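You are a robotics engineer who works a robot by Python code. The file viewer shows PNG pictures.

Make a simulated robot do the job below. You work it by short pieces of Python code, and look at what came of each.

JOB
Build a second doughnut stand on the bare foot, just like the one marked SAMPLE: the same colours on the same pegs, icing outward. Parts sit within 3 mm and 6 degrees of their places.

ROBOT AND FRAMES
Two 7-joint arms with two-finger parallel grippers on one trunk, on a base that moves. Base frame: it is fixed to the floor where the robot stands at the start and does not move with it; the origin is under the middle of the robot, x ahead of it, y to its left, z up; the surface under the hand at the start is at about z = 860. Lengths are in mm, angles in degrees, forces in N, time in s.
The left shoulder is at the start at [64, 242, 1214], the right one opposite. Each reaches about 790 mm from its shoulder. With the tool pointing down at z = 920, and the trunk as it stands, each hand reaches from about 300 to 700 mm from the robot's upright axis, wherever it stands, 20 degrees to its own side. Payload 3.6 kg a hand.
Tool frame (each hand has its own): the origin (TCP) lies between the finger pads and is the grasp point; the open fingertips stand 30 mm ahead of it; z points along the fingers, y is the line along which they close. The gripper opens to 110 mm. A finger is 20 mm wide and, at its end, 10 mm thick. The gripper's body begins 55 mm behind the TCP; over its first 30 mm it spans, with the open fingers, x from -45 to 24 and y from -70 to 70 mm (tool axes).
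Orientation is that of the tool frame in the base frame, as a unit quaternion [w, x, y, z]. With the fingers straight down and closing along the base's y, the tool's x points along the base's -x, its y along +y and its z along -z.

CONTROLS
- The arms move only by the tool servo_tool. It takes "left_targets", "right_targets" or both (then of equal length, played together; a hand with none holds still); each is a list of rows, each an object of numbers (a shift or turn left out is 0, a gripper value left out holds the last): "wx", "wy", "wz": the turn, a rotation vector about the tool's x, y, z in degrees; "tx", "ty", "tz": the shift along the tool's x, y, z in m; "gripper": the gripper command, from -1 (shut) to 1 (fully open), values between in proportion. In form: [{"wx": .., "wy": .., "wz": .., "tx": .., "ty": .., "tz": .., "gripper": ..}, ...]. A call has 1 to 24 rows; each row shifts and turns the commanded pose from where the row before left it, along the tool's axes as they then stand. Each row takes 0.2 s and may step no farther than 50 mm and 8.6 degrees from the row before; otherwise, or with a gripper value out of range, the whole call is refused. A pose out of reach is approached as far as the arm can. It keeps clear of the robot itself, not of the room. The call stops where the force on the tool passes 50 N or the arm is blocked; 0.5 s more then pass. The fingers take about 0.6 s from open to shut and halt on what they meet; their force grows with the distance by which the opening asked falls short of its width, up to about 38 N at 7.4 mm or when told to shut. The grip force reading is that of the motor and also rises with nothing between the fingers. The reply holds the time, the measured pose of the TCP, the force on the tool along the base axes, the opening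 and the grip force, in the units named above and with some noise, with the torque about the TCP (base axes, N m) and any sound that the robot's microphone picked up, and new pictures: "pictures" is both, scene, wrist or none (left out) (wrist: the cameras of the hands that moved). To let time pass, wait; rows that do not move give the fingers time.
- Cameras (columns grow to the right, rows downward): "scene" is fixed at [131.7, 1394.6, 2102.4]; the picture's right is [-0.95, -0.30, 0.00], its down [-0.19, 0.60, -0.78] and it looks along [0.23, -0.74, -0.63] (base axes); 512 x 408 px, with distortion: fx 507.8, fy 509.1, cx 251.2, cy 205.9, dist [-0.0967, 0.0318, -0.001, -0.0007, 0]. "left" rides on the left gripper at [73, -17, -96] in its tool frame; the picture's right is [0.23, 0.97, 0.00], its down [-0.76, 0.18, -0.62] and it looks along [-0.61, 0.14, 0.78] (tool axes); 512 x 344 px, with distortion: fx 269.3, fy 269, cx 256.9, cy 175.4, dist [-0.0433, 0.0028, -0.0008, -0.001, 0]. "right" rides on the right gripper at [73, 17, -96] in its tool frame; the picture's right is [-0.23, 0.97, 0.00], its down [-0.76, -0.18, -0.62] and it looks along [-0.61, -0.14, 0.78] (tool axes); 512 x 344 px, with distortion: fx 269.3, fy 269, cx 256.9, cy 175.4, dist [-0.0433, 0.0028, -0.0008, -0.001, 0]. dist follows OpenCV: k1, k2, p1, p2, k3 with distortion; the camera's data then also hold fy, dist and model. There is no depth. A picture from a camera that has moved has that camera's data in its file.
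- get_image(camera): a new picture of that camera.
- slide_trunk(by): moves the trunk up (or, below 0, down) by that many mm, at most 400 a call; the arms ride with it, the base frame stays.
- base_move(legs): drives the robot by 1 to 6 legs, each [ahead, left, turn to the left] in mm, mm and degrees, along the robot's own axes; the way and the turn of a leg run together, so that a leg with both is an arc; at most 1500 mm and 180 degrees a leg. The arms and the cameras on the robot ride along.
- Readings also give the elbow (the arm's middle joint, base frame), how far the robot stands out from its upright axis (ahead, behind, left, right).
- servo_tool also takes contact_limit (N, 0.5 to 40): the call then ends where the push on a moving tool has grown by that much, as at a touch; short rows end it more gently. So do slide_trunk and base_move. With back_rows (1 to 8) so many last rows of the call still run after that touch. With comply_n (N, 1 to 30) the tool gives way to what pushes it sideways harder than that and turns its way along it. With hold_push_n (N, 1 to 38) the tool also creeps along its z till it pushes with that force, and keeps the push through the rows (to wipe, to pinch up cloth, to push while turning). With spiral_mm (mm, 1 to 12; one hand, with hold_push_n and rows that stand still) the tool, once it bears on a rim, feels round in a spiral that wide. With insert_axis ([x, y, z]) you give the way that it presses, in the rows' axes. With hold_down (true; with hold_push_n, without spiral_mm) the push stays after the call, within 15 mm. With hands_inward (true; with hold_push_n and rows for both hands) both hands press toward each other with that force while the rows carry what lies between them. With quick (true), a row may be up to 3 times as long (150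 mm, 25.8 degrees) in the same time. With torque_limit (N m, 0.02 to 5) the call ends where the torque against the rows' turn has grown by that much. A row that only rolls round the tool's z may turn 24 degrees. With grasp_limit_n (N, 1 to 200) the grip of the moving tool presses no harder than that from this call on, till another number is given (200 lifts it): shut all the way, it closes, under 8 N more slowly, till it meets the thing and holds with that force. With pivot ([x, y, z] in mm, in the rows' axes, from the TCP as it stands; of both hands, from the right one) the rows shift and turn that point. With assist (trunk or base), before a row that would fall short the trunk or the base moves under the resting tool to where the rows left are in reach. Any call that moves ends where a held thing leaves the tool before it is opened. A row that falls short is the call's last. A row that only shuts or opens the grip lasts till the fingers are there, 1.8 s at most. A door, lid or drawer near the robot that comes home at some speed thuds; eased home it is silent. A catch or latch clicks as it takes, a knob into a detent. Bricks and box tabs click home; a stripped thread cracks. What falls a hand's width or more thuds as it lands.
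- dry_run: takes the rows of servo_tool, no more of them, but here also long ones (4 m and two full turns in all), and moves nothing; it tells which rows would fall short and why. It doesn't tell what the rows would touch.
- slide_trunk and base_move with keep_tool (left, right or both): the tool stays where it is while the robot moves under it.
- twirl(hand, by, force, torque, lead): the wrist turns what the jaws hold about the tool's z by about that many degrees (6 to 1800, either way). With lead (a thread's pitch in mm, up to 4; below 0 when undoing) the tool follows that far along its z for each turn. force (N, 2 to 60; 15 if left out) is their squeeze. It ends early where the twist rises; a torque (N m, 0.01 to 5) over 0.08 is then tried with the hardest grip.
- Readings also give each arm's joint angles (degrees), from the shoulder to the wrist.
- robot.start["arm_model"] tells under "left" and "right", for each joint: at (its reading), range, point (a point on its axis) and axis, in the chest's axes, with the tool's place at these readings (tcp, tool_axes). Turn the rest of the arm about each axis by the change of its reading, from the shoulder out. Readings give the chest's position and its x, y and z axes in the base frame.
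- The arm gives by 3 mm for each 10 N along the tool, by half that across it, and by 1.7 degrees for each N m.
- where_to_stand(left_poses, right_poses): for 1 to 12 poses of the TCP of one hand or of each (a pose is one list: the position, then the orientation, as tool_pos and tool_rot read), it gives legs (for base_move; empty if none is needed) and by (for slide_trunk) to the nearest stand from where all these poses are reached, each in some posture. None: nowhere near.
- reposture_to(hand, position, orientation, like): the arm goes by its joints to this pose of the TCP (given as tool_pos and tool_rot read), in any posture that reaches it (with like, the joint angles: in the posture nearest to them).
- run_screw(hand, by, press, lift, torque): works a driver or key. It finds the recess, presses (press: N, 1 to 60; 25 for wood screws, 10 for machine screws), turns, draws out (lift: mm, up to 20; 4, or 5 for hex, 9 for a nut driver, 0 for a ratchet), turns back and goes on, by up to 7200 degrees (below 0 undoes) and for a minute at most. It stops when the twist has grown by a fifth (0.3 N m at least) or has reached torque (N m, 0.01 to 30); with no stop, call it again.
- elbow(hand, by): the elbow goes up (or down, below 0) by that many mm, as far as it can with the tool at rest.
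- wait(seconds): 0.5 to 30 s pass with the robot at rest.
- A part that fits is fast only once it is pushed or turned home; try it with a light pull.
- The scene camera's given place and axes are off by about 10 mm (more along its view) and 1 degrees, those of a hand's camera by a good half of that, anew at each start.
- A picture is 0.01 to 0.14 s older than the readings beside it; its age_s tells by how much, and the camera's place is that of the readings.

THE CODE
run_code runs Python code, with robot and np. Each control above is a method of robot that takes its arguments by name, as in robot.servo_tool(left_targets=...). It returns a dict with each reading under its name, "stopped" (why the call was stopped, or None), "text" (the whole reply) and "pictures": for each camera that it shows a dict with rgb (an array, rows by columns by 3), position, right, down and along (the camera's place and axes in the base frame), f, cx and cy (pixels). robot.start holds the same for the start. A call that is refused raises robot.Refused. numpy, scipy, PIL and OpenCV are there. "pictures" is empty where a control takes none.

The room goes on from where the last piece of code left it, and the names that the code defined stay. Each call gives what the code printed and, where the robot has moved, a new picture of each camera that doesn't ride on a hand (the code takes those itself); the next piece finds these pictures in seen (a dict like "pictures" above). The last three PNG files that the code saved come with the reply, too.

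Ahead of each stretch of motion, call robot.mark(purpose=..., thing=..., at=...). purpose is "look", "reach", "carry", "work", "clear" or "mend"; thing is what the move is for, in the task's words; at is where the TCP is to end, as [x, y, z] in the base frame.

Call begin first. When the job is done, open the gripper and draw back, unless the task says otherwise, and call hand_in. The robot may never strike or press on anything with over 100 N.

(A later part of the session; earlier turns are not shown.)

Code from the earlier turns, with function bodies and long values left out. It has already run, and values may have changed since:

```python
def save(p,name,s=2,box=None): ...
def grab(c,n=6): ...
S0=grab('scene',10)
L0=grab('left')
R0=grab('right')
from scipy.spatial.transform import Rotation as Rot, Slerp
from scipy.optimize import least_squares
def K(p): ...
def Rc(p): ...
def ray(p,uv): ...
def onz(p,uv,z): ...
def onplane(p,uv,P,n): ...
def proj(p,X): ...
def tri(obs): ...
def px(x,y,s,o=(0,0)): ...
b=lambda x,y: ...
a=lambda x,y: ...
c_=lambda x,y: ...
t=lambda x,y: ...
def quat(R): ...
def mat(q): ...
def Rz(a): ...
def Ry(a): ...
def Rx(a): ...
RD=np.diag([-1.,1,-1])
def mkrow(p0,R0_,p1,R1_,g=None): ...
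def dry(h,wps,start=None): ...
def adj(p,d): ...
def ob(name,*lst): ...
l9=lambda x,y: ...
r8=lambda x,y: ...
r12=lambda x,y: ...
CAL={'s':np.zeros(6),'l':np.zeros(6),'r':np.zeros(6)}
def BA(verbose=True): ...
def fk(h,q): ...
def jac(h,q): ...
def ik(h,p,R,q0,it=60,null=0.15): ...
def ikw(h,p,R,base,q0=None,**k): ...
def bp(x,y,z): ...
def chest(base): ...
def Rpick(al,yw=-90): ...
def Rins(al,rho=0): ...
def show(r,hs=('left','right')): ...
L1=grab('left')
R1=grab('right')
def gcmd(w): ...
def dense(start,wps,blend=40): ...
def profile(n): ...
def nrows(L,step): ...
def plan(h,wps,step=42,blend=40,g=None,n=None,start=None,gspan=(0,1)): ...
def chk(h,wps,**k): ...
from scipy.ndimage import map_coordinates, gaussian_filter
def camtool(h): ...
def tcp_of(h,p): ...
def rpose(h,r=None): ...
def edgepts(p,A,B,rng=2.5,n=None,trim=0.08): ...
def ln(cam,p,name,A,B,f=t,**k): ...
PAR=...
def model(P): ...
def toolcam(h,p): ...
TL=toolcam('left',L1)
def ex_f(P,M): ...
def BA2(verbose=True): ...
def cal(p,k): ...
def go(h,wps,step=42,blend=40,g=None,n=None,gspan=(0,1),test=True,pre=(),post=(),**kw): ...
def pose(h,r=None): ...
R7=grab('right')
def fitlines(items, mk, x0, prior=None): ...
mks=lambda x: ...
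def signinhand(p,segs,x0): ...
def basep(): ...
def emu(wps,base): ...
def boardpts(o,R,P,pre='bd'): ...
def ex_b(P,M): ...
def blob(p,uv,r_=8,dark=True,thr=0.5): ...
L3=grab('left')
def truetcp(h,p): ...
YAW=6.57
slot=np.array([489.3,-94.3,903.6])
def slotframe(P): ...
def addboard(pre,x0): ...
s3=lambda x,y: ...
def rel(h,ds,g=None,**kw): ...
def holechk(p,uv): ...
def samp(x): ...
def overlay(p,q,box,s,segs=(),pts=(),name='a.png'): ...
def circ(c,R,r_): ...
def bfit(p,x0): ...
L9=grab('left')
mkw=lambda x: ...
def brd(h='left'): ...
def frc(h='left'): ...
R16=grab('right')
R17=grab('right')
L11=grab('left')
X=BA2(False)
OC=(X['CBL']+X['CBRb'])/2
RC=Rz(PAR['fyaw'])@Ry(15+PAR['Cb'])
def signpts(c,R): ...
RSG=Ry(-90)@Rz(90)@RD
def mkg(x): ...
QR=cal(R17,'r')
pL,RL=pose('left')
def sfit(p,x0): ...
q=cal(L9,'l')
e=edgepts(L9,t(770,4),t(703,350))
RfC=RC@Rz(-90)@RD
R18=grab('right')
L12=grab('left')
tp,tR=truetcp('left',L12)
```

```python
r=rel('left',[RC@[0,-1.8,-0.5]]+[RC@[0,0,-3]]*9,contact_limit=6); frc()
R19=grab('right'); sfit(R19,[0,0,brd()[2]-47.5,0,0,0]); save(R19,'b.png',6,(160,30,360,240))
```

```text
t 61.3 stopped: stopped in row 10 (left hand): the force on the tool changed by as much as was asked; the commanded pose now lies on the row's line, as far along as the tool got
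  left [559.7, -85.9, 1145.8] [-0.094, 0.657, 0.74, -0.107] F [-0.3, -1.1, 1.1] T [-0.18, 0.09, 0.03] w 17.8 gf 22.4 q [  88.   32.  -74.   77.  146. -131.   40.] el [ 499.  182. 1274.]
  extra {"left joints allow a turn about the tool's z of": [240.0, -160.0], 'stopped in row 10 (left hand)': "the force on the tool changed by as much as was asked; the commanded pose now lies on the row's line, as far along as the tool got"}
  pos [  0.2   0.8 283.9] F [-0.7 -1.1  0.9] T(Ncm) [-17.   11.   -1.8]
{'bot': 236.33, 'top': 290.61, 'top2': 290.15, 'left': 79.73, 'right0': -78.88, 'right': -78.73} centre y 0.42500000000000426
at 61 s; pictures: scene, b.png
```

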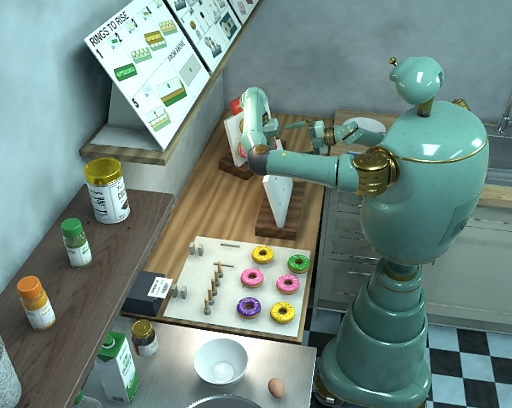

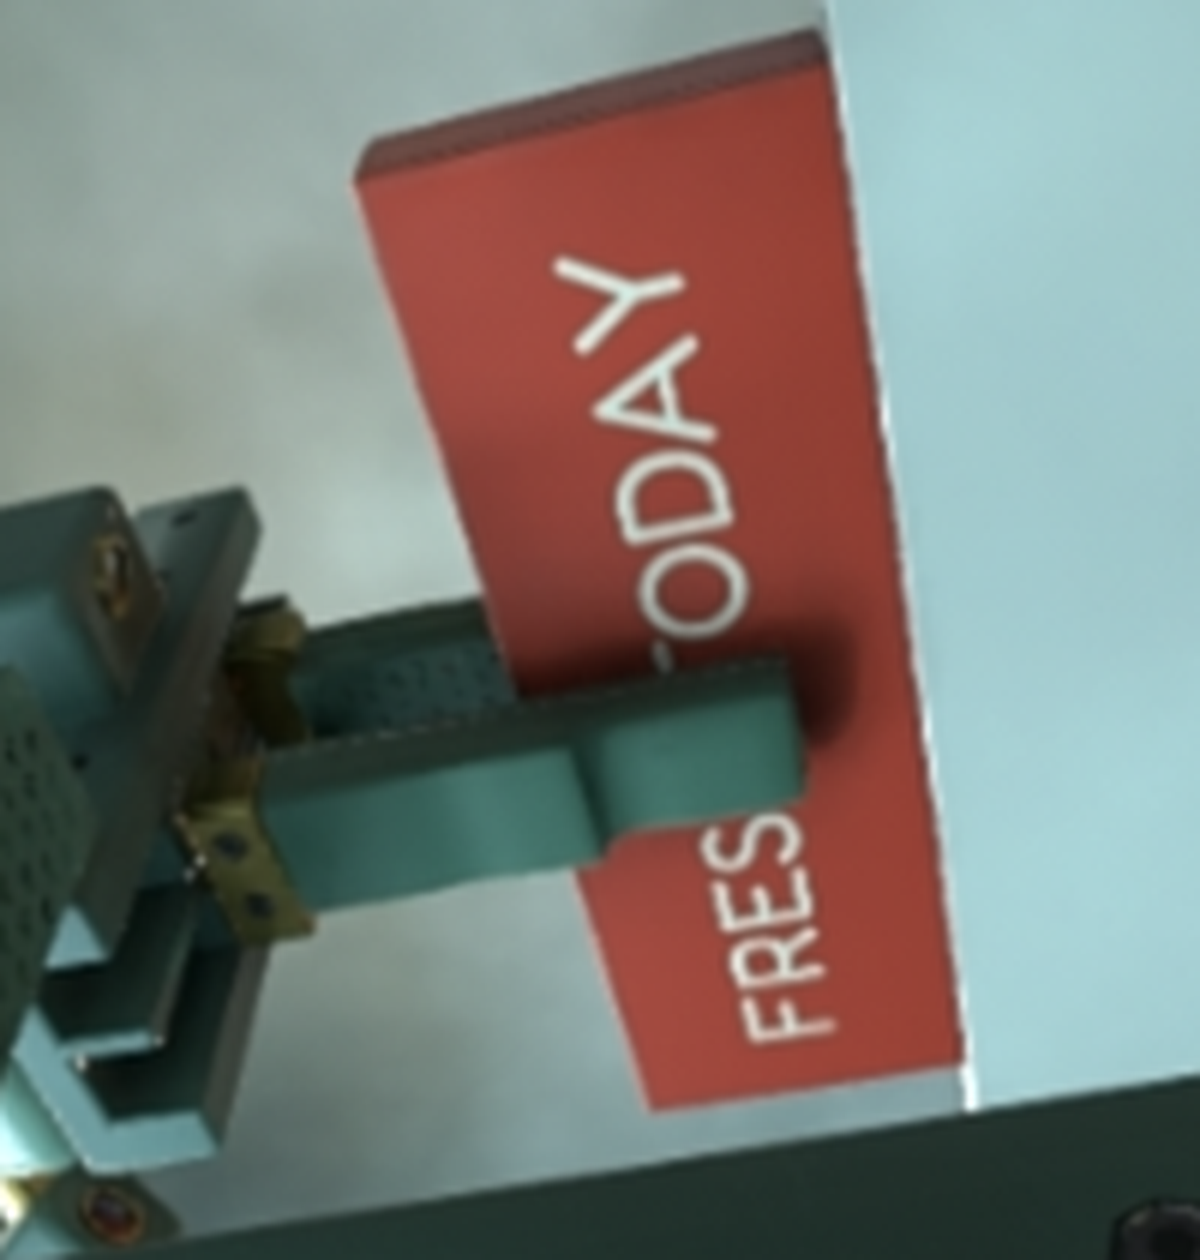

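```python
robot.mark(purpose='work',thing='FRESH TODAY sign',at=list(OC+RC@[0,0,283]))
r=rel('left',[RC@[0,0,-3]]*3+[{}]); frc()
r=rel('left',[RC@[0,0,3.5]]*3+[{},{}]); frc()
R19=grab('right'); sfit(R19,[0,0,brd()[2]-47.5,0,0,0]); save(R19,'b.png',6,(160,30,360,240)); print(blob(R19,t(1154,218),13,thr=0.35)[0]*10,blob(R17,t(1154,218),13,thr=0.35)[0]*10)
```

```text
t 62.2 stopped: None
  left [558.8, -85.8, 1144.7] [-0.093, 0.657, 0.741, -0.107] F [5.6, -0.6, 20.6] T [-0.05, 0.13, -0.06] w 17.9 gf 22.8 q [  88.   32.  -74.   77.  146. -130.   40.] el [ 498.  185. 1277.]
  extra {"left joints allow a turn about the tool's z of": [240.0, -160.0]}
  pos [ -0.3   1.1 282.4] F [-0.5 -1.2 21.3] T(Ncm) [-1.7 13.5 -6.7]
t 63.4 stopped: None
  left [559.0, -86.7, 1145.8] [-0.095, 0.657, 0.741, -0.104] F [0.5, 0.0, -0.5] T [0.03, 0.05, 0.02] w 17.7 gf 22.5 q [  89.   32.  -75.   77.  146. -131.   40.] el [ 498.  183. 1275.]
  extra {'left_mean force': [-0.23, 0.01, -0.14], 'right_mean force': [0.07, 0.2, -0.08], "left joints allow a turn about the tool's z of": [240.0, -160.0]}
  pos [ -0.5   0.2 283.7] F [-0.2  0.  -0.2] T(Ncm) [2.9 4.6 2.9]
{'bot': 236.02, 'top': 291.05, 'top2': 291.41, 'left': 79.28, 'right0': -79.77, 'right': -79.65} centre y -0.24499999999999744
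[3843.4  726. ] [3838.3  728.3]
at 63 s; pictures: scene, b.png
```

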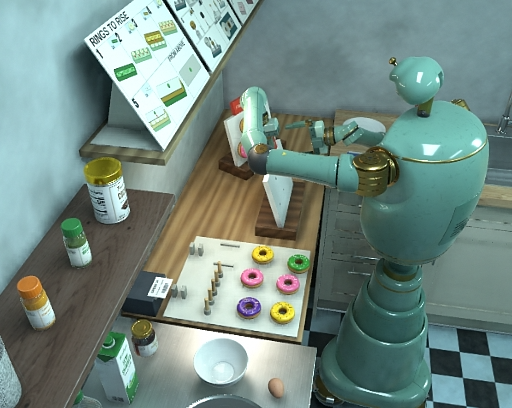

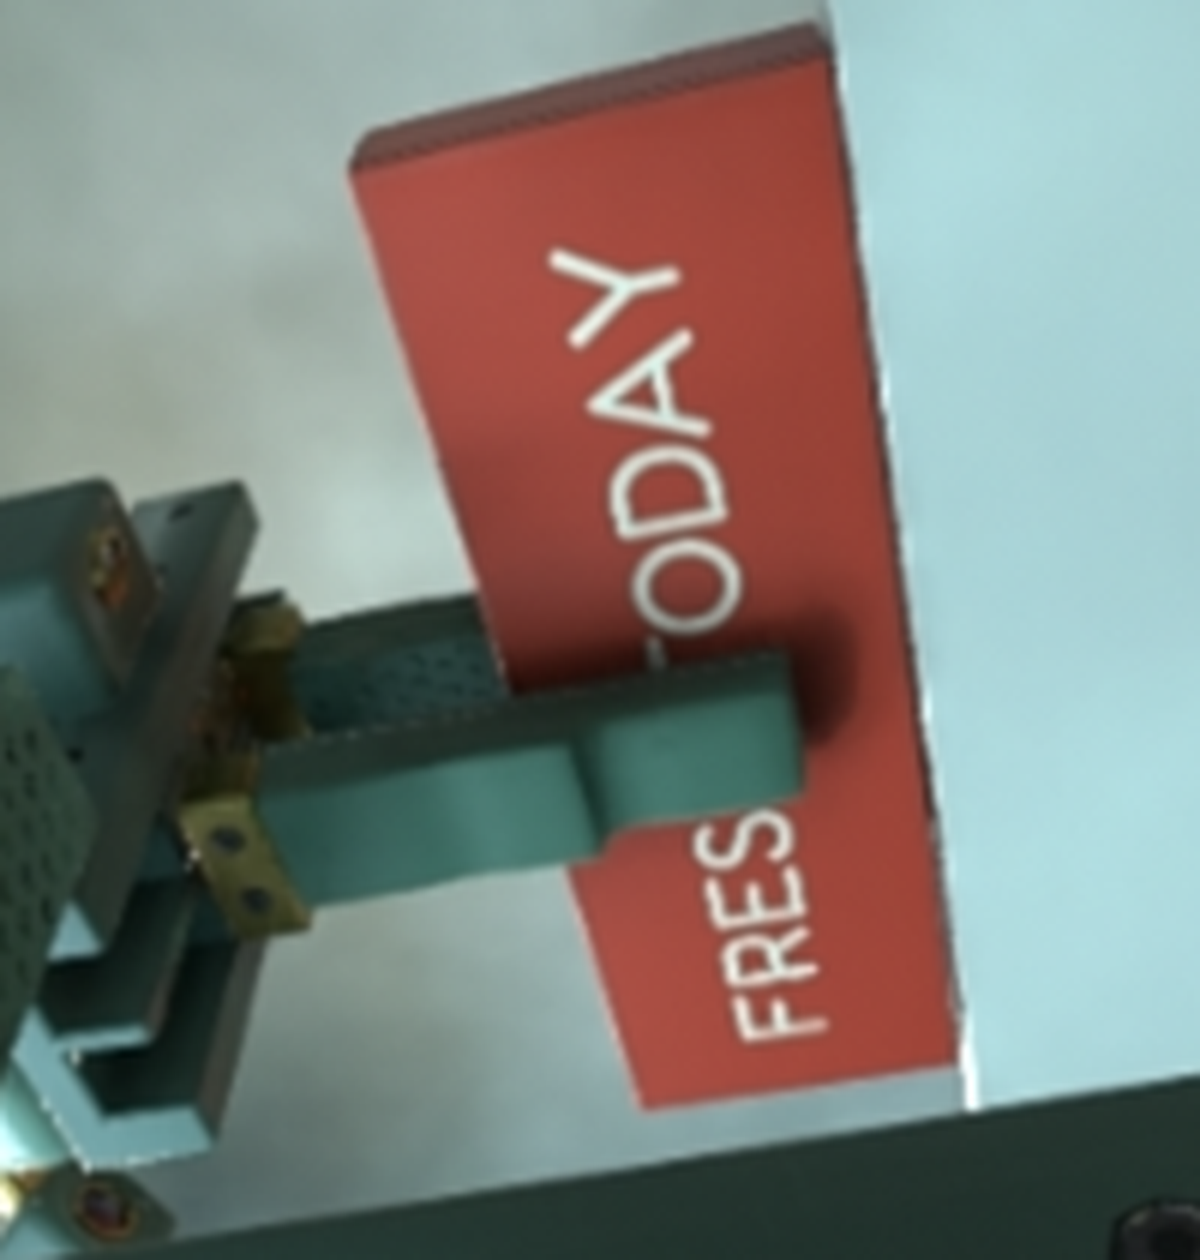

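```python
def ringpts(p,q,c,R,r0,rng=2.5,n=24,angs=None):
    im=gaussian_filter(p['rgb'].astype(float),(0.6,0.6,0)); out=[]; ts=np.arange(-rng-1.5,rng+1.51,0.05)
    for th in (np.radians(angs) if angs is not None else np.linspace(0,2*np.pi,n,endpoint=False)):
        d=np.cos(th)*R[:,1]+np.sin(th)*R[:,2]; uv=proj(q,c+np.outer(r0+ts,d))
        prof=np.stack([map_coordinates(im[...,ch],[uv[:,1],uv[:,0]],order=1,mode='nearest') for ch in range(3)],1)
        g=np.linalg.norm(gaussian_filter(prof,(6,0),order=(1,0)),axis=1); i=np.argmax(g*(np.abs(ts)<=rng)); w=np.clip(g-0.5*g[i],0,None)*(np.abs(ts-ts[i])<1.4)
        rr=r0+w@ts/w.sum(); out.append([rr*np.cos(th),rr*np.sin(th)])
    return np.array(out)
def circfit(P,r_=None):
    s=least_squares(lambda x:np.hypot(*(P-x[:2]).T)-(r_ or x[2]),[0,0,np.hypot(*P.T).mean()],loss='soft_l1',f_scale=0.15); return s.x,np.median(np.abs(s.fun))
with np.printoptions(precision=2):
    print(circfit(ringpts(R17,QR,X['Cur'],RC,6.5)),circfit(ringpts(R16,cal(R16,'r'),X['Cur'],RC,6.5)))
RUP=np.array([[0,1,0],[0,0,1],[1,0,0.]])
# doughnut centres from top-of-hole sightings
D={'dy1':[(R1,'r',(874,388)),(L3,'l',(140,350)),(L0,'l',(166,302))],'dp1':[(R0,'r',(1392,288)),(L1,'l',(91,354)),(R7,'r',(1203,173))],'dg':[(R1,'r',(929,139)),(R0,'r',(1190,55))],'dp2':[(R1,'r',(1141,182)),(L0,'l',(387,83)),(R7,'r',(1307,447))],'dy2':[(R1,'r',(1394,176)),(L0,'l',(689,115)),(L1,'l',(383,230))]}
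DP={k:tri([(cal(p,c),t(*uv)) for p,c,uv in v]+([(cal(S0,'s'),c_(712,770))] if k=='dg' else [])) for k,v in D.items()}; print(DP)
DP={k:np.array([v[0][0],v[0][1],880.]) for k,v in DP.items()}
def torus(c,R,Rm=25.5,rm=13.2): return [circ(c+R[:,0]*rm*np.sin(a_),R,Rm+rm*np.cos(a_)) for a_ in np.radians([-50,0,50,140,180])]
overlay(R7,cal(R7,'r'),(340,0,512,190),6,sum([torus(v,RUP) for v in DP.values()],[]))
overlay(L0,cal(L0,'l'),(20,0,270,145),6,sum([torus(v,RUP) for v in DP.values()],[]),name='b.png')
overlay(L3,cal(L3,'l'),(120,0,180,70),14,[circ(X['peg0'],RUP,6),circ(X['peg1'],RUP,6),circ(X['peg0']-[0,0,46],RUP,6)],name='c.png')
def chest(base): return np.array([base[0],base[1],0])+Rz(base[2])@[25,0,1295],Rz(base[2])@Ry(3.93)
def Rpick(al,yw=-90): return Rz(YAW+yw)@RD@Ry(-al)
def Rins(al,rho=0): return RC@Rx(rho)@Ry(-90)@Rz(-90)@RD@Ry(-al)
def B(x,y,z): return OC+RC@np.array([x-8.9,y,z])
for base in [(30,3,-29),(-30,3,-29),(-30,30,-22)]:
  for al in (25,):
    print('BASE',base,al)
    Rp=Rpick(al,-60); Ri=Rins(al)
    for nm,p,R in [('peg4',[592,459,915],Rp),('peg0',[611,299,915],Rp),('dg',[370,180,880],Rpick(al)),('dg+',[370,180,950],Rpick(al)),('dp2',[380,283,880],Rpick(al)),('dy2',[365,402,880],Rpick(al)),('insLL',B(-75,90,90),Ri),('insLR',B(-75,-90,90),Ri),('insUL',B(-75,45,178),Ri)]:
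        q,e,m,pts=ikw('left',p-R[:,2]*20,R,base,q0=[20,60,-60,120,30,-70,0]); print(' ',nm,q.round(),'err %.3f m %.0f'%(e,m),'elbow',pts[3].round(),'wrist',pts[5].round())
```

```text
(array([ 0.25, -0.09,  6.1 ]), np.float64(0.05056141404200876)) (array([ 0.53, -0.08,  6.2 ]), np.float64(0.04379100158222293))
{'dy1': (array([497. , 177.1, 891.7]), array([0.7, 0.6, 0.9])), 'dp1': (array([500.6, 291.9, 892.5]), array([0.7, 1. , 1.5])), 'dg': (array([369.3, 181.3, 894.1]), array([0.8, 0.9, 0.3])), 'dp2': (array([380.6, 284.6, 892.6]), array([0.8, 0.4, 0.8])), 'dy2': (array([366.4, 403.2, 892.1]), array([0.4, 0.5, 0.2]))}
BASE (30, 3, -29) 25
  peg4 [ -5.  99. -54.  71. -17.  43.  67.] err 0.000 m 48 elbow [ 355.  455. 1316.] wrist [ 539.  530. 1105.]
  peg0 [ 20.  93. -56.  94. 119. -33. -31.] err 0.000 m 45 elbow [ 353.  458. 1290.] wrist [ 558.  370. 1105.]
  dg [  2.  94. -62. 133.  34. -25.  24.] err 0.000 m 11 elbow [ 350.  460. 1287.] wrist [ 360.  268. 1070.]
  dg+ [  8. 107. -62. 144.  43. -23.  22.] err 0.000 m 0 elbow [ 343.  456. 1360.] wrist [ 360.  268. 1140.]
  dp2 [  9. 104. -79. 123.  17.   2.  23.] err 0.000 m 21 elbow [ 337.  463. 1343.] wrist [ 370.  371. 1070.]
  dy2 [  1. 107. -87. 106.  28.  30.  -7.] err 0.000 m 38 elbow [ 339.  459. 1358.] wrist [ 355.  490. 1070.]
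  insLL [ -9.  32. -53. 133. -39. -87.  18.] err 0.000 m 11 elbow [ 216.  343. 1020.] wrist [ 224.   54. 1036.]
  insLR [ 14.   5. -60. 105. -31. -93.  15.] err 0.000 m 28 elbow [249. 160. 989.] wrist [ 244. -125. 1036.]
  insUL [ -2.  19. -46. 140. -25. -92.  -4.] err 0.000 m 4 elbow [217. 268. 992.] wrist [ 253.   12. 1121.]
BASE (-30, 3, -29) 25
  peg4 [-66. 105.   1.  52.  -4.  55.  60.] err 0.102 m 0 elbow [ 347.  415. 1294.] wrist [ 548.  525. 1117.]
  peg0 [  4.  74. -16.  78. 111. -60. -25.] err 0.000 m 53 elbow [ 295.  440. 1203.] wrist [ 558.  370. 1105.]
  dg [  7.  91. -56. 124.  67. -26.  -6.] err 0.000 m 20 elbow [ 292.  458. 1278.] wrist [ 360.  268. 1070.]
  dg+ [  9. 104. -53. 134.  78. -25.  -8.] err 0.000 m 10 elbow [ 287.  456. 1348.] wrist [ 360.  268. 1140.]
  dp2 [-23. 107. -45. 114.  17.  10.  29.] err 0.000 m 30 elbow [ 318.  434. 1348.] wrist [ 370.  371. 1070.]
  dy2 [ -4. 106. -75.  98.  11.  32.  14.] err 0.000 m 41 elbow [ 289.  455. 1350.] wrist [ 355.  490. 1070.]
  insLL [ -2.  36. -49. 130. -29. -84.  18.] err 0.000 m 14 elbow [ 200.  342. 1029.] wrist [ 224.   54. 1036.]
  insLR [ 22.   9. -58. 101. -24. -89.  16.] err 0.000 m 32 elbow [ 235.  162. 1002.] wrist [ 244. -125. 1036.]
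  insUL [  7.  25. -41. 136. -13. -91.  -1.] err 0.000 m 8 elbow [ 217.  275. 1006.] wrist [ 253.   12. 1121.]
BASE (-30, 30, -22) 25
  peg4 [ 17.  57.   6.  55. 102. -91. -40.] err 0.000 m 53 elbow [ 261.  458. 1138.] wrist [ 539.  530. 1105.]
  peg0 [ 29.  62. -31.  75. 100. -71. -16.] err 0.000 m 64 elbow [ 286.  452. 1160.] wrist [ 558.  370. 1105.]
  dg [ 17.  77. -54. 122.  76. -48.  -6.] err 0.000 m 22 elbow [ 249.  499. 1205.] wrist [ 360.  268. 1070.]
  dg+ [ 22.  85. -50. 131.  85. -53.  -2.] err 0.000 m 13 elbow [ 248.  511. 1251.] wrist [ 360.  268. 1140.]
  dp2 [ 11.  91. -56. 115. 100. -30. -42.] err 0.000 m 29 elbow [ 236.  520. 1279.] wrist [ 370.  371. 1070.]
  dy2 [-15. 104. -50. 102. -17.  25.  46.] err 0.000 m 42 elbow [ 250.  510. 1339.] wrist [ 355.  490. 1070.]
  insLL [  7.  27. -54. 123. -28. -80.  11.] err 0.000 m 21 elbow [ 176.  338. 1007.] wrist [ 224.   54. 1036.]
  insLR [ 31.   2. -68.  90. -20. -89.  20.] err 0.000 m 25 elbow [ 238.  164. 1021.] wrist [ 244. -125. 1036.]
  insUL [ 18.  18. -50. 127. -12. -91.  -2.] err 0.000 m 17 elbow [ 213.  273. 1003.] wrist [ 253.   12. 1121.]
at 63 s; pictures: a.png, b.png, c.png
```

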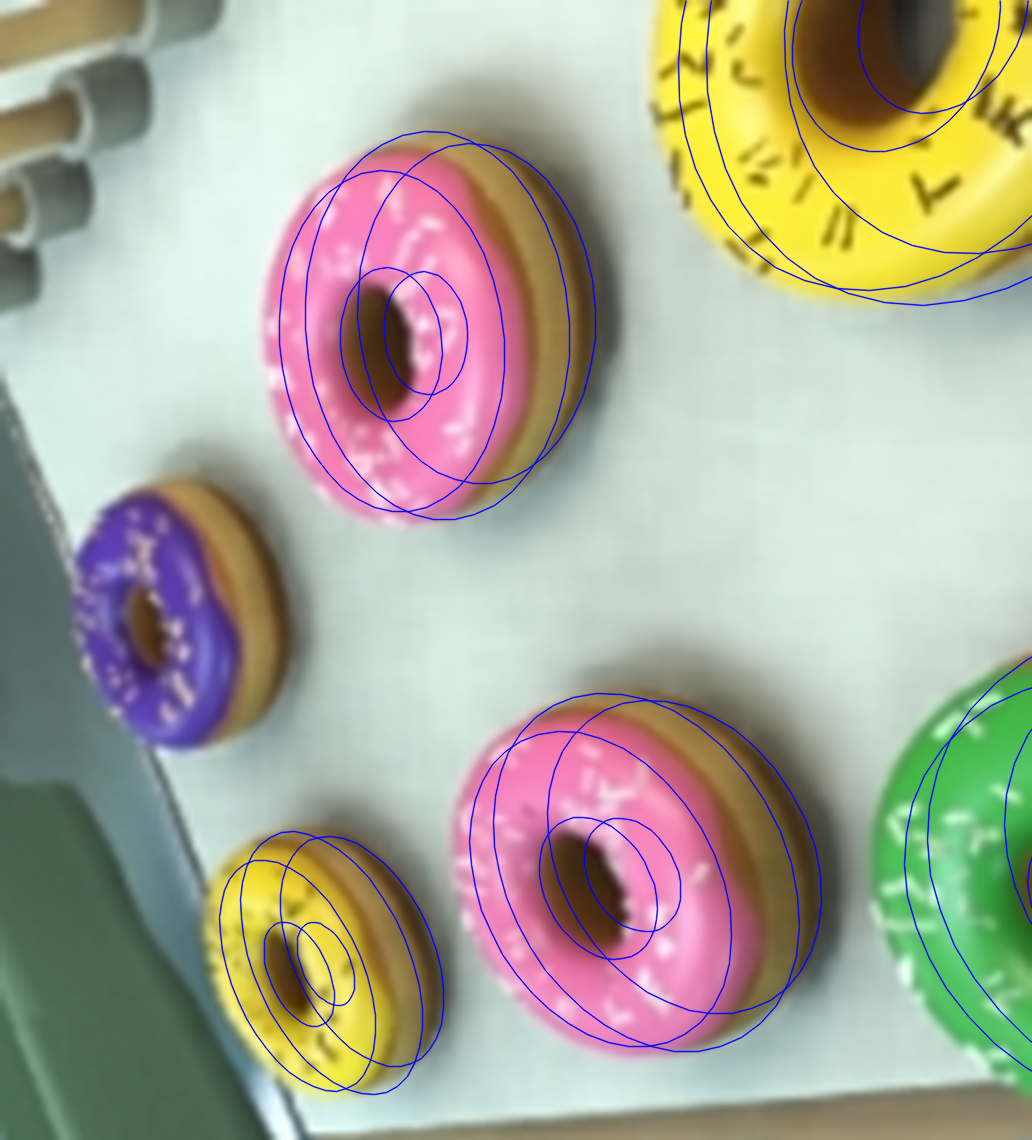

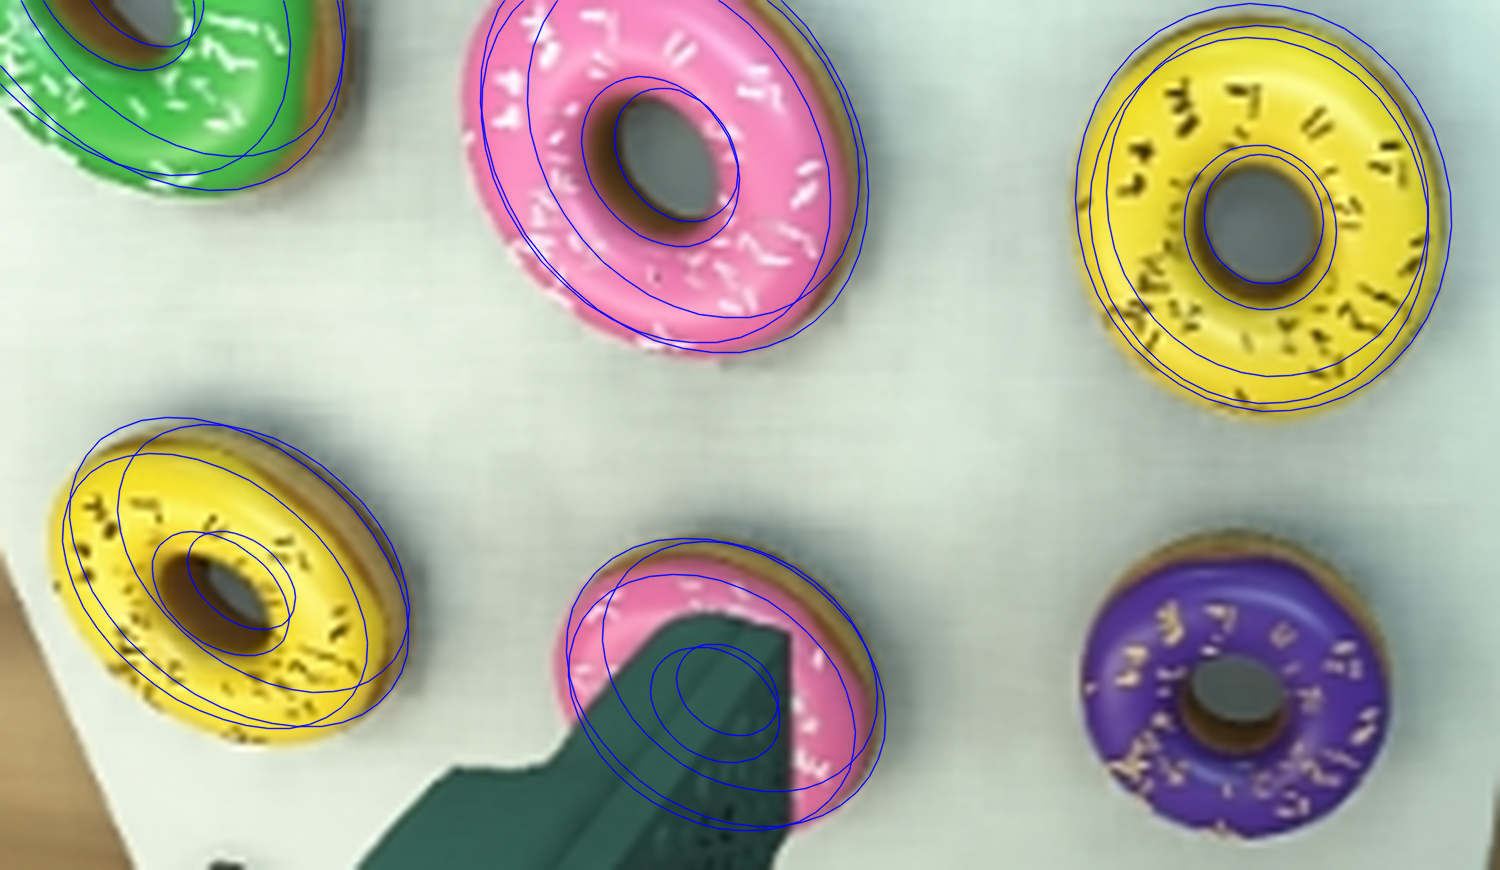

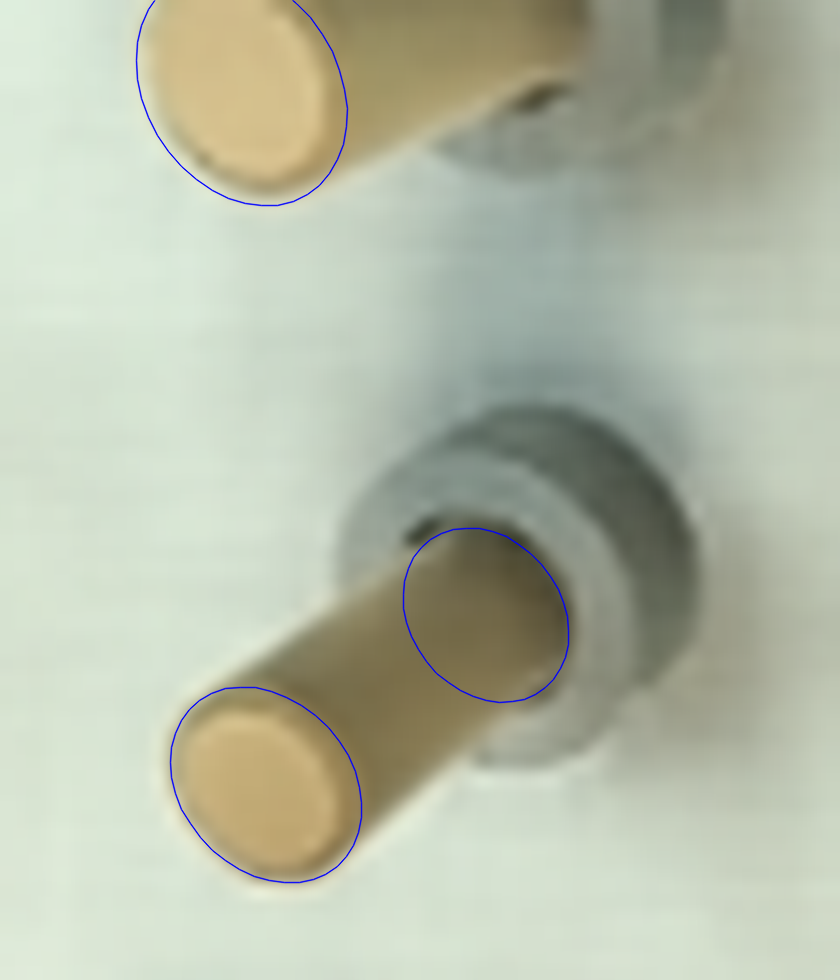

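```python
NB=(-30,30,-22)
Rpark=RC@Rz(28)@RSG; ppark=B(-169,-220,170)
(pe,Re),=emu([(ppark,Rpark)],NB)
pL,RL=pose('left'); pLt=np.array([570,170,1110.])
robot.mark(purpose='clear',thing='FRESH TODAY sign',at=list(pLt))
rl,_=plan('left',[(pL+RC@[0,115,8],RL),(pLt,Rpick(5,-85))],n=10,blend=25)
rr,_=plan('right',[(pe,Re)],n=11)
rl=[{'tz':0.001,'gripper':gcmd(50)}]+rl
d=robot.dry_run(left_targets=rl,right_targets=rr)['text']; print(d); assert 'short' not in d
r=show(robot.servo_tool(left_targets=rl,right_targets=rr))
robot.mark(purpose='reach',thing='peg',at=[586,466,932])
r=show(robot.base_move(legs=[[-66,-2,7]])); print(r['robot x, y, heading'],r['chest position'])
R20=grab('right');L13=grab('left'); save(R20,'a.png',3); save(L13,'b.png',2)
```

```text
every row is in reach
t 66.8 stopped: None
  left [570.0, 170.0, 1110.5] [0.032, 0.632, 0.774, -0.027] F [-0.3, 0.1, 0.2] T [-0.02, 0.03, 0.01] w 49.6 gf 0.1 q [  69.   80.  -62.  113.  125. -110.   18.] el [ 398.  422. 1273.]
  right [393.3, -403.2, 1085.2] [-0.547, 0.649, -0.45, 0.279] F [-0.7, -0.5, 0.3] T [0.01, 0.01, 0.0] w 110.1 gf 0.1 q [  90.   60. -116.  104.   37.   20.  -52.] el [ -19. -539. 1275.]
  extra {"left joints allow a turn about the tool's z of": [190.0, -150.0], "right joints allow a turn about the tool's z of": [250.0, -200.0]}
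t 68.4 stopped: None
  left [486.6, 261.7, 1109.2] [0.033, 0.585, 0.81, -0.025] F [0.4, -0.1, -0.1] T [0.01, 0.02, 0.0] w 49.6 gf 0.0 q [  69.   81.  -62.  113.  125. -110.   17.] el [ 285.  491. 1275.]
  right [379.8, -330.5, 1085.5] [-0.562, 0.675, -0.41, 0.246] F [0.1, 0.2, 0.5] T [0.01, 0.0, 0.01] w 110.1 gf 0.1 q [  90.   60. -116.  104.   37.   20.  -52.] el [ -12. -515. 1272.]
[-30.9, 34.3, -22.1] [-6.5, 21.4, 1296.5]
at 68 s; pictures: scene, a.png, b.png
```

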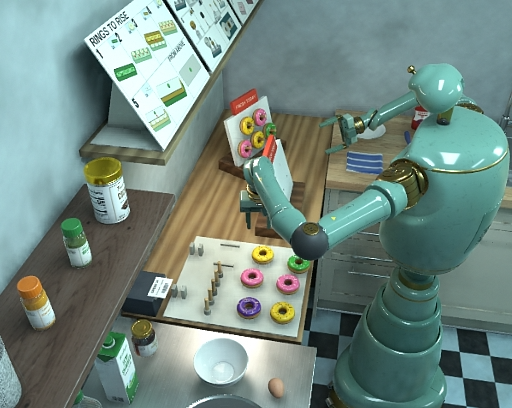

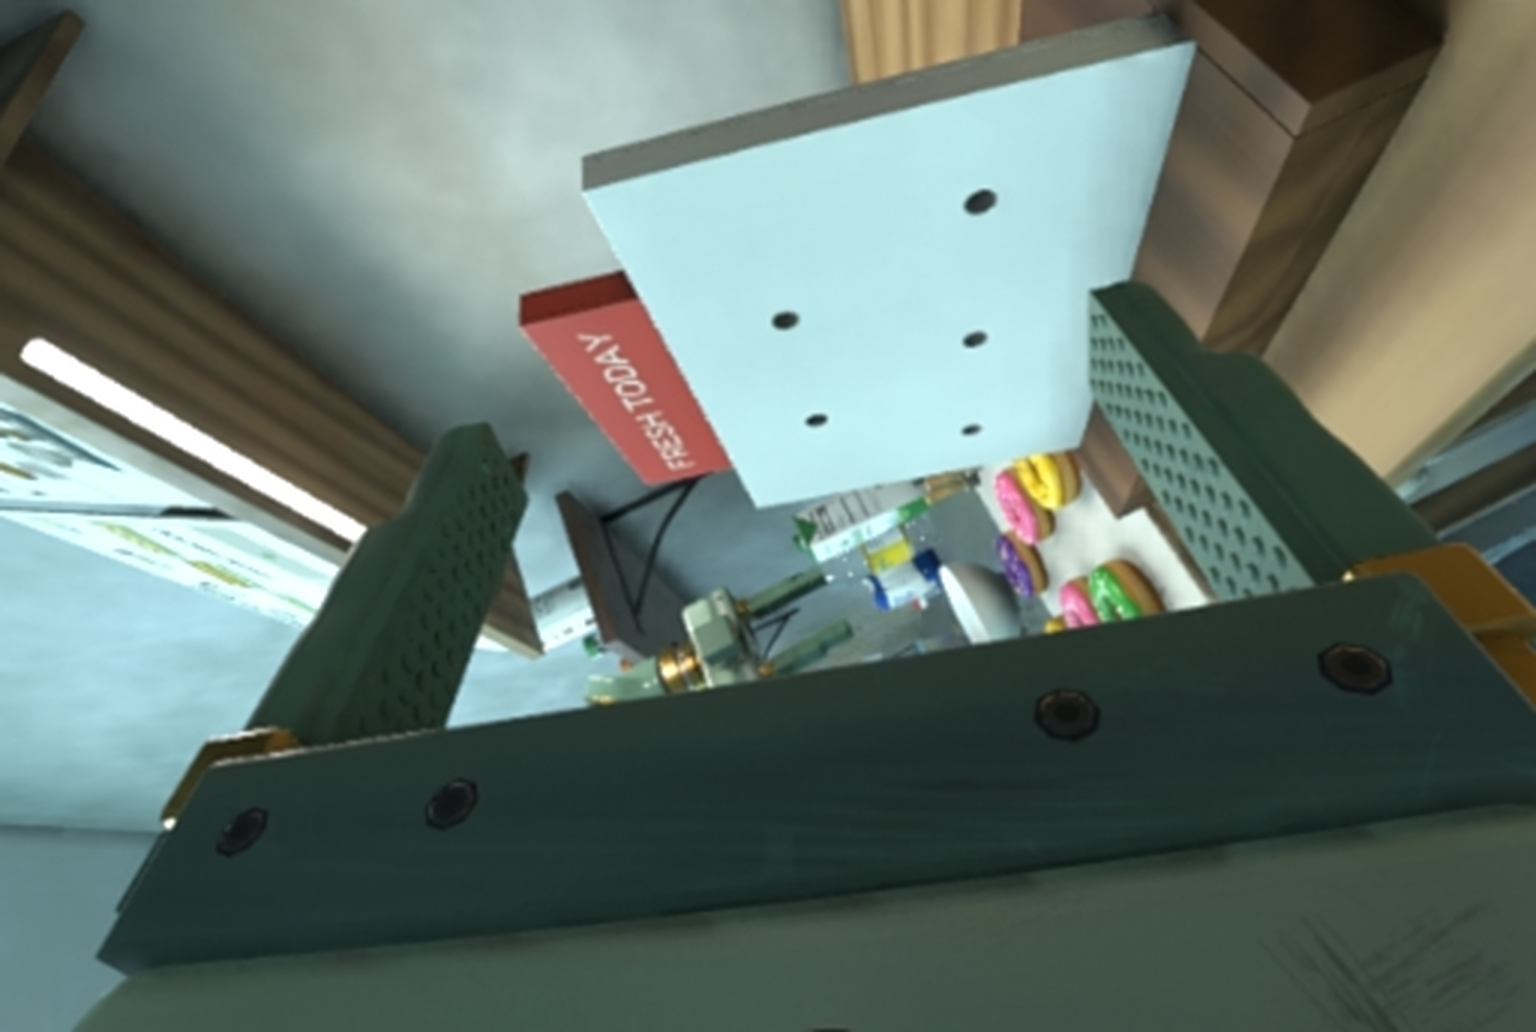

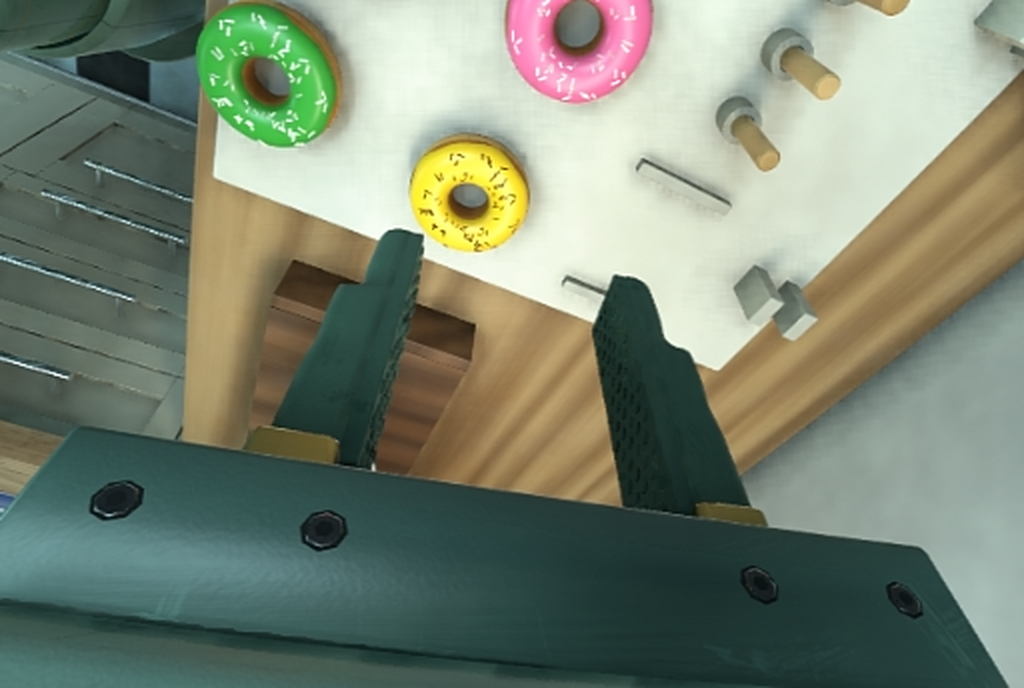

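```python
for k,uv in (('lr',(980,201)),('lm',(974,339)),('ll',(971,429)),('ur',(785,320)),('ul',(816,420))): ob('C'+k,('r',R20,blob(R20,t(*uv),9,thr=0.45)[0]))
for n,A,B_ in [('CTR-CTL',(583,192),(622,268)),('CBL-CTL',(758,507),(1075,445)),('CBR-CTR',(586,191),(1195,41)),('CBRb-CTRb',(582,156),(845,88)),('CTR-CTRb',(582,156),(583,191)),('oFR-oFL',(1195,45),(1130,278)),('fFR0-fFL0',(1444,45),(1262,355))]: ln('r',R20,n,A,B_)
ob('peg0',('l',L13,px(768,161,2)));ob('peg1',('l',L13,px(827,87,2)))
X=BA2()
OC=(X['CBL']+X['CBRb'])/2; RC=Rz(PAR['fyaw'])@Ry(15+PAR['Cb']); QR=cal(R20,'r')
AL=25
def pegpose(i):
    R=Rpick(AL,-60); P=np.array([X['peg%d'%i][0],X['peg%d'%i][1],915.3]); return P-18*R[:,2],R
Ri=Rins(AL); pegax=Rpick(AL,-60).T@[0,0,-1]; tip0=np.array([0,0,18])+48.7*pegax
pg,Rg=pegpose(4)
def inspose(k,d,tip=None): return X['C'+k]-d*RC[:,0]-Ri@(tip0 if tip is None else tip),Ri
print(dry('left',[(pg+[0,0,50],Rg),(pg,Rg),(pg+[0,0,90],Rg),(B(-130,230,150),Rot.from_matrix([Rg,Ri,Ri,Ri]).mean().as_matrix()),inspose('lr',35),inspose('lr',-14)])['text'])
r=go('left',[(pg-55*Rg[:,2],Rg),(pg,Rg)],g=36,step=38,blend=30)
L14=grab('left'); save(L14,'a.png',3); print(pose('left')[0]-pg)
```

```text
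s [-9.31 -3.74  4.54  0.53 -0.48 -0.01] +- [3.63 3.31 2.94 0.1  0.11 0.1 ]
l [ 1.01 -2.01 -1.31 -0.03 -0.22 -0.1 ] +- [0.22 0.34 0.53 0.08 0.06 0.05]
r [-3.04  2.1  -5.61 -0.5   0.17  0.41] +- [0.24 0.32 0.49 0.07 0.06 0.05]
nuis [[-0.01 -0.15 -0.03  0.01  0.   -0.01]
 [-0.29 -0.37  0.06  0.02 -0.03 -0.05]
 [-0.25 -0.31  0.12  0.02 -0.02 -0.02]
 [ 0.43 -0.1  -0.22  0.    0.02 -0.03]
 [-0.08 -0.06 -1.07  0.   -0.02 -0.  ]
 [ 0.36  0.06 -0.19  0.    0.05  0.02]
 [ 0.6   0.05 -0.22  0.01  0.02  0.01]
 [ 0.82 -0.59  0.31  0.05  0.06 -0.02]]
fx 489.09(0.33), fy -94.93(0.36), fyaw 6.54(0.06), ffront -59.19(0.14), fback 90.44(0.17), fhl 151.82(0.23), ftop 904.31(0.42), shw 11.29(0.06), shl 140.09(0.28), zt 859.76(0.47), sx 695.47(0.44), sy -89.55(0.44), syaw 9.30(0.13), shh 27.43(0.12), sl 79.82(0.33), st 16.96(0.28), mx 348.05(0.41), my 90.16(0.34), myaw 6.60(0.06), mw 377.70(0.44), md 417.35(0.68), mz 6.75(0.33), pw 9.56(0.10), po 55.54(0.23), pz 29.53(0.42), bx 714.55(0.51), by 322.18(0.39), byaw 6.45(0.08), blean 0.00(0.09), bh 235.75(0.41), bw 139.66(0.22), bt 17.80(0.10), th 21.50(0.29), tt 9.68(0.28), tw 29.24(0.16), hs 89.88(0.25), h1 95.86(0.42), h2 181.12(0.45), Ax 1.80(0.26), Ay 5.27(0.94), Az 18.07(0.27), Aa -0.02(0.14), Ab -0.31(0.11), Ac -0.10(0.16), Cx 0.14(0.50), Cy -0.60(0.56), Cz -32.17(0.44), Ca -0.02(0.08), Cb 1.21(0.13), Cc -0.04(0.07)
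peg0 [610.1 300.  930.4]; peg1 [605.3 339.6 930.5]; peg2 [601.4 379.6 929.9]; peg3 [596.7 419.3 930. ]; peg4 [592.1 459.2 930.7]
BAD ['bdBL/s [-0.1  0.8]', 'bdtBL/l [-0.5 -0.8]', 'fFL-fBL/r 0.09~0.75', 'oBR-oBL/r -0.32~0.17', 'sBR-sBL/r 0.62~0.74', 'fFR-fFL/r -0.35~1.01', 'oBR-oBL/r 0.33~0.07', 'sFR-sBR/s -0.37~0.58', 'sFR0-sBR0/r 0.20~0.70', 'fBR-fBL/l -0.03~0.73', 'bdTR-bdTL/r 0.51~0.30', 'bdTR-bdTL/l 0.19~0.64', 'CBL-CTL/r -0.17~0.72', 'CTR-CTRb/r 0.35~0.03']
left hand would fall short: row 4, 5 (row 4: joint 4 at its end (1 is at the shoulder); short by 141.0 mm and 21.0 degrees; another posture of the arm reaches the last pose; with assist the robot looks for a place from which the rows are in reach)
t 71.1 stopped: None
  left [586.7, 466.3, 930.4] [0.191, 0.438, 0.873, -0.097] F [-0.3, 0.1, 0.2] T [-0.01, 0.03, 0.0] w 37.7 gf 0.1 q [ 47.  77. -70.  55. 141. -61. -55.] el [ 282.  487. 1230.]
  extra {"left joints allow a turn about the tool's z of": [120.0, -230.0]}
[-0.9  0.7 -0.9]
at 71 s; pictures: scene, a.png
```

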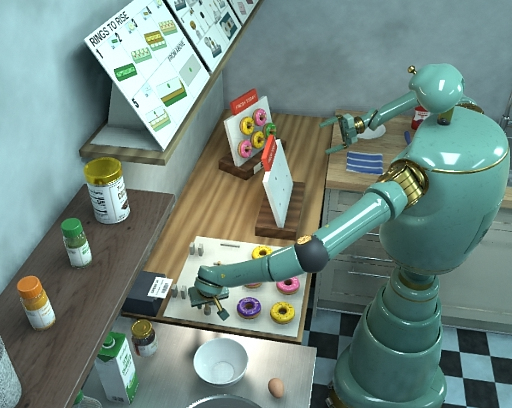

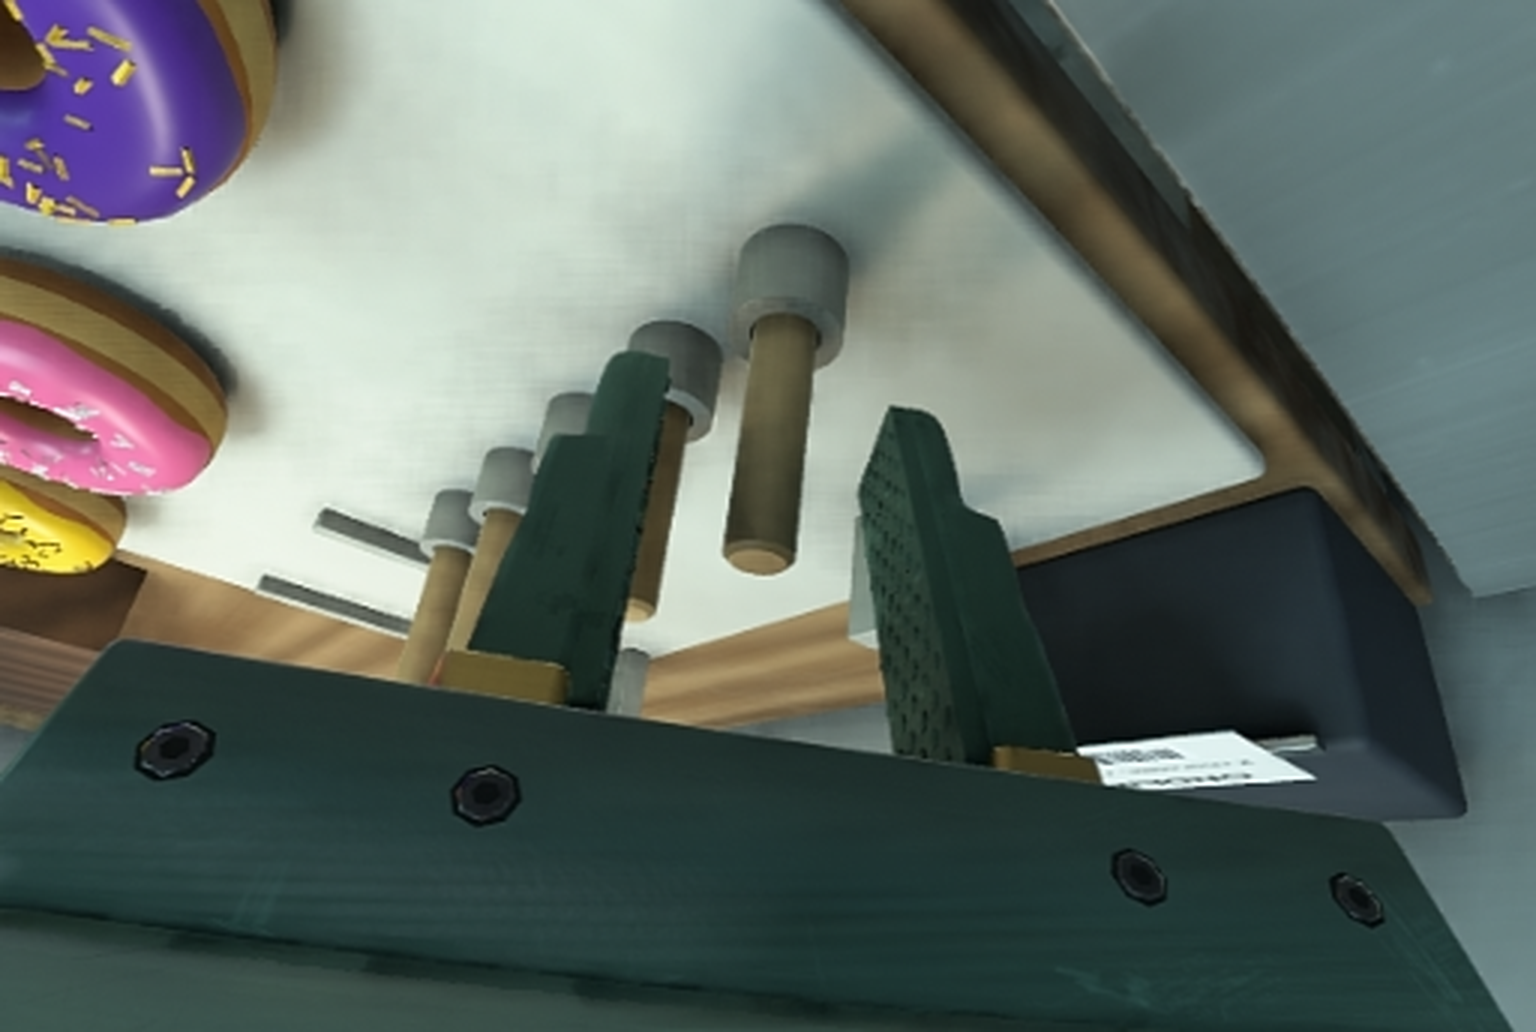

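```python
TLc=adj(TL,CAL['l'])
def frame_x(a_):
    a_=np.array(a_,float)/np.linalg.norm(a_); y=np.array([0,1.,0])-a_*a_[1]; y/=np.linalg.norm(y); return np.array([a_,y,np.cross(a_,y)]).T
top0=np.array([0,0,18])-15*pegax; Fp=frame_x(pegax)
overlay(L14,TLc,(210,60,310,210),7,[circ(top0,Fp,5),circ(top0+pegax*1,Fp,6),circ(top0+46*pegax,Fp,6),circ(top0+64*pegax,Fp,11.5)])
def handpts(w):
    P=[[x,s*(w/2+y),z] for x in(-10,10) for s in(-1,1) for y,z in((0,30),(10,30),(15,0),(15,-55))]
    P+=[[x,y,z] for x in(-45,24) for y in(-70,-35,0,35,70) for z in(-55,-85,-115)]+[[73+x,-17+y,-96+z] for x in(-22,22) for y in(-22,22) for z in(-25,15)]+[[x,y,-190] for x in(-45,45) for y in(-45,45)]
    return np.array(P,float)
def boxd(P,o,R,lo,hi):
    Q=(P-o)@R; return np.linalg.norm(np.maximum(np.maximum(np.array(lo)-Q,Q-np.array(hi)),0),axis=1).min()
ONB={}; PEGS=[0,1,2,3]; DP['dv']=np.array([469,415,880.])
def clear(poses,w,held=()):
    H=np.vstack([handpts(w)]+list(held)); out={}
    for i,(p,R) in enumerate(poses):
        P=p+H@R.T; d={'board':boxd(P,OC,RC,[-9,-140,0],[9,140,292]),'foot':boxd(P,slot,Rz(YAW),[-60,-152,-44],[91,152,1]),'table':P[:,2].min()-867}
        for k in PEGS: d['cup%d'%k]=boxd(P,X['peg%d'%k],np.eye(3),[-6,-6,-64],[6,6,0])
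        for k,v in DP.items(): d[k]=np.hypot(np.maximum(np.hypot(*(P-v)[:,:2].T)-38,0),np.maximum(P[:,2]-898,0)).min()
        for k,v in ONB.items():
            d['peg'+k]=boxd(P,X['C'+k],RC,[-51,-6,-6],[0,6,6])
            if v:
                Q=(P-X['C'+k])@RC+[0,0,5]; d['ring'+k]=np.hypot(np.maximum(np.hypot(Q[:,1],Q[:,2])-38,0),np.maximum(-Q[:,0]-31,0)).min()
        for k,v in d.items():
            if v<35 and v<out.get(k,(99,))[0]: out[k]=(round(v),i)
    return out
def slerp(A,B_,f): return Slerp([0,1],Rot.from_matrix([A,B_]))(f).as_matrix()
def byw(w,R): return np.array(w,float)+190*R[:,2],R
for wm,f in [((400,300,1120),.5),((380,300,1100),.6),((380,250,1100),.45),((350,230,1080),.65)]:
    wps=[(pg+[0,0,65],Rg),byw(wm,slerp(Rg,Ri,f)),inspose('lr',45),inspose('lr',8)]
    rows,ps=plan('left',wps,step=46,blend=[30,150,20]); print(len(rows),robot.dry_run(left_targets=rows[:24])['text'][:200],clear(ps,12,[tip0]))
```

```text
19 every row is in reach {'table': (15, 0), 'cup3': (7, 2), 'cup2': (11, 3), 'cup1': (19, 4), 'cup0': (28, 5), 'board': (0, 11)}
20 every row is in reach {'table': (14, 0), 'cup3': (10, 3), 'cup2': (13, 4), 'cup1': (20, 5), 'cup0': (30, 6), 'board': (0, 12)}
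19 every row is in reach {'table': (15, 0), 'cup3': (8, 2), 'cup2': (18, 3), 'cup1': (29, 4), 'dp1': (27, 6), 'dy1': (20, 8), 'board': (0, 11), 'foot': (32, 11)}
19 every row is in reach {'table': (15, 0), 'cup3': (8, 2), 'cup2': (15, 3), 'cup1': (24, 4), 'cup0': (35, 5), 'board': (0, 11)}
at 71 s; pictures: scene, a.png
```

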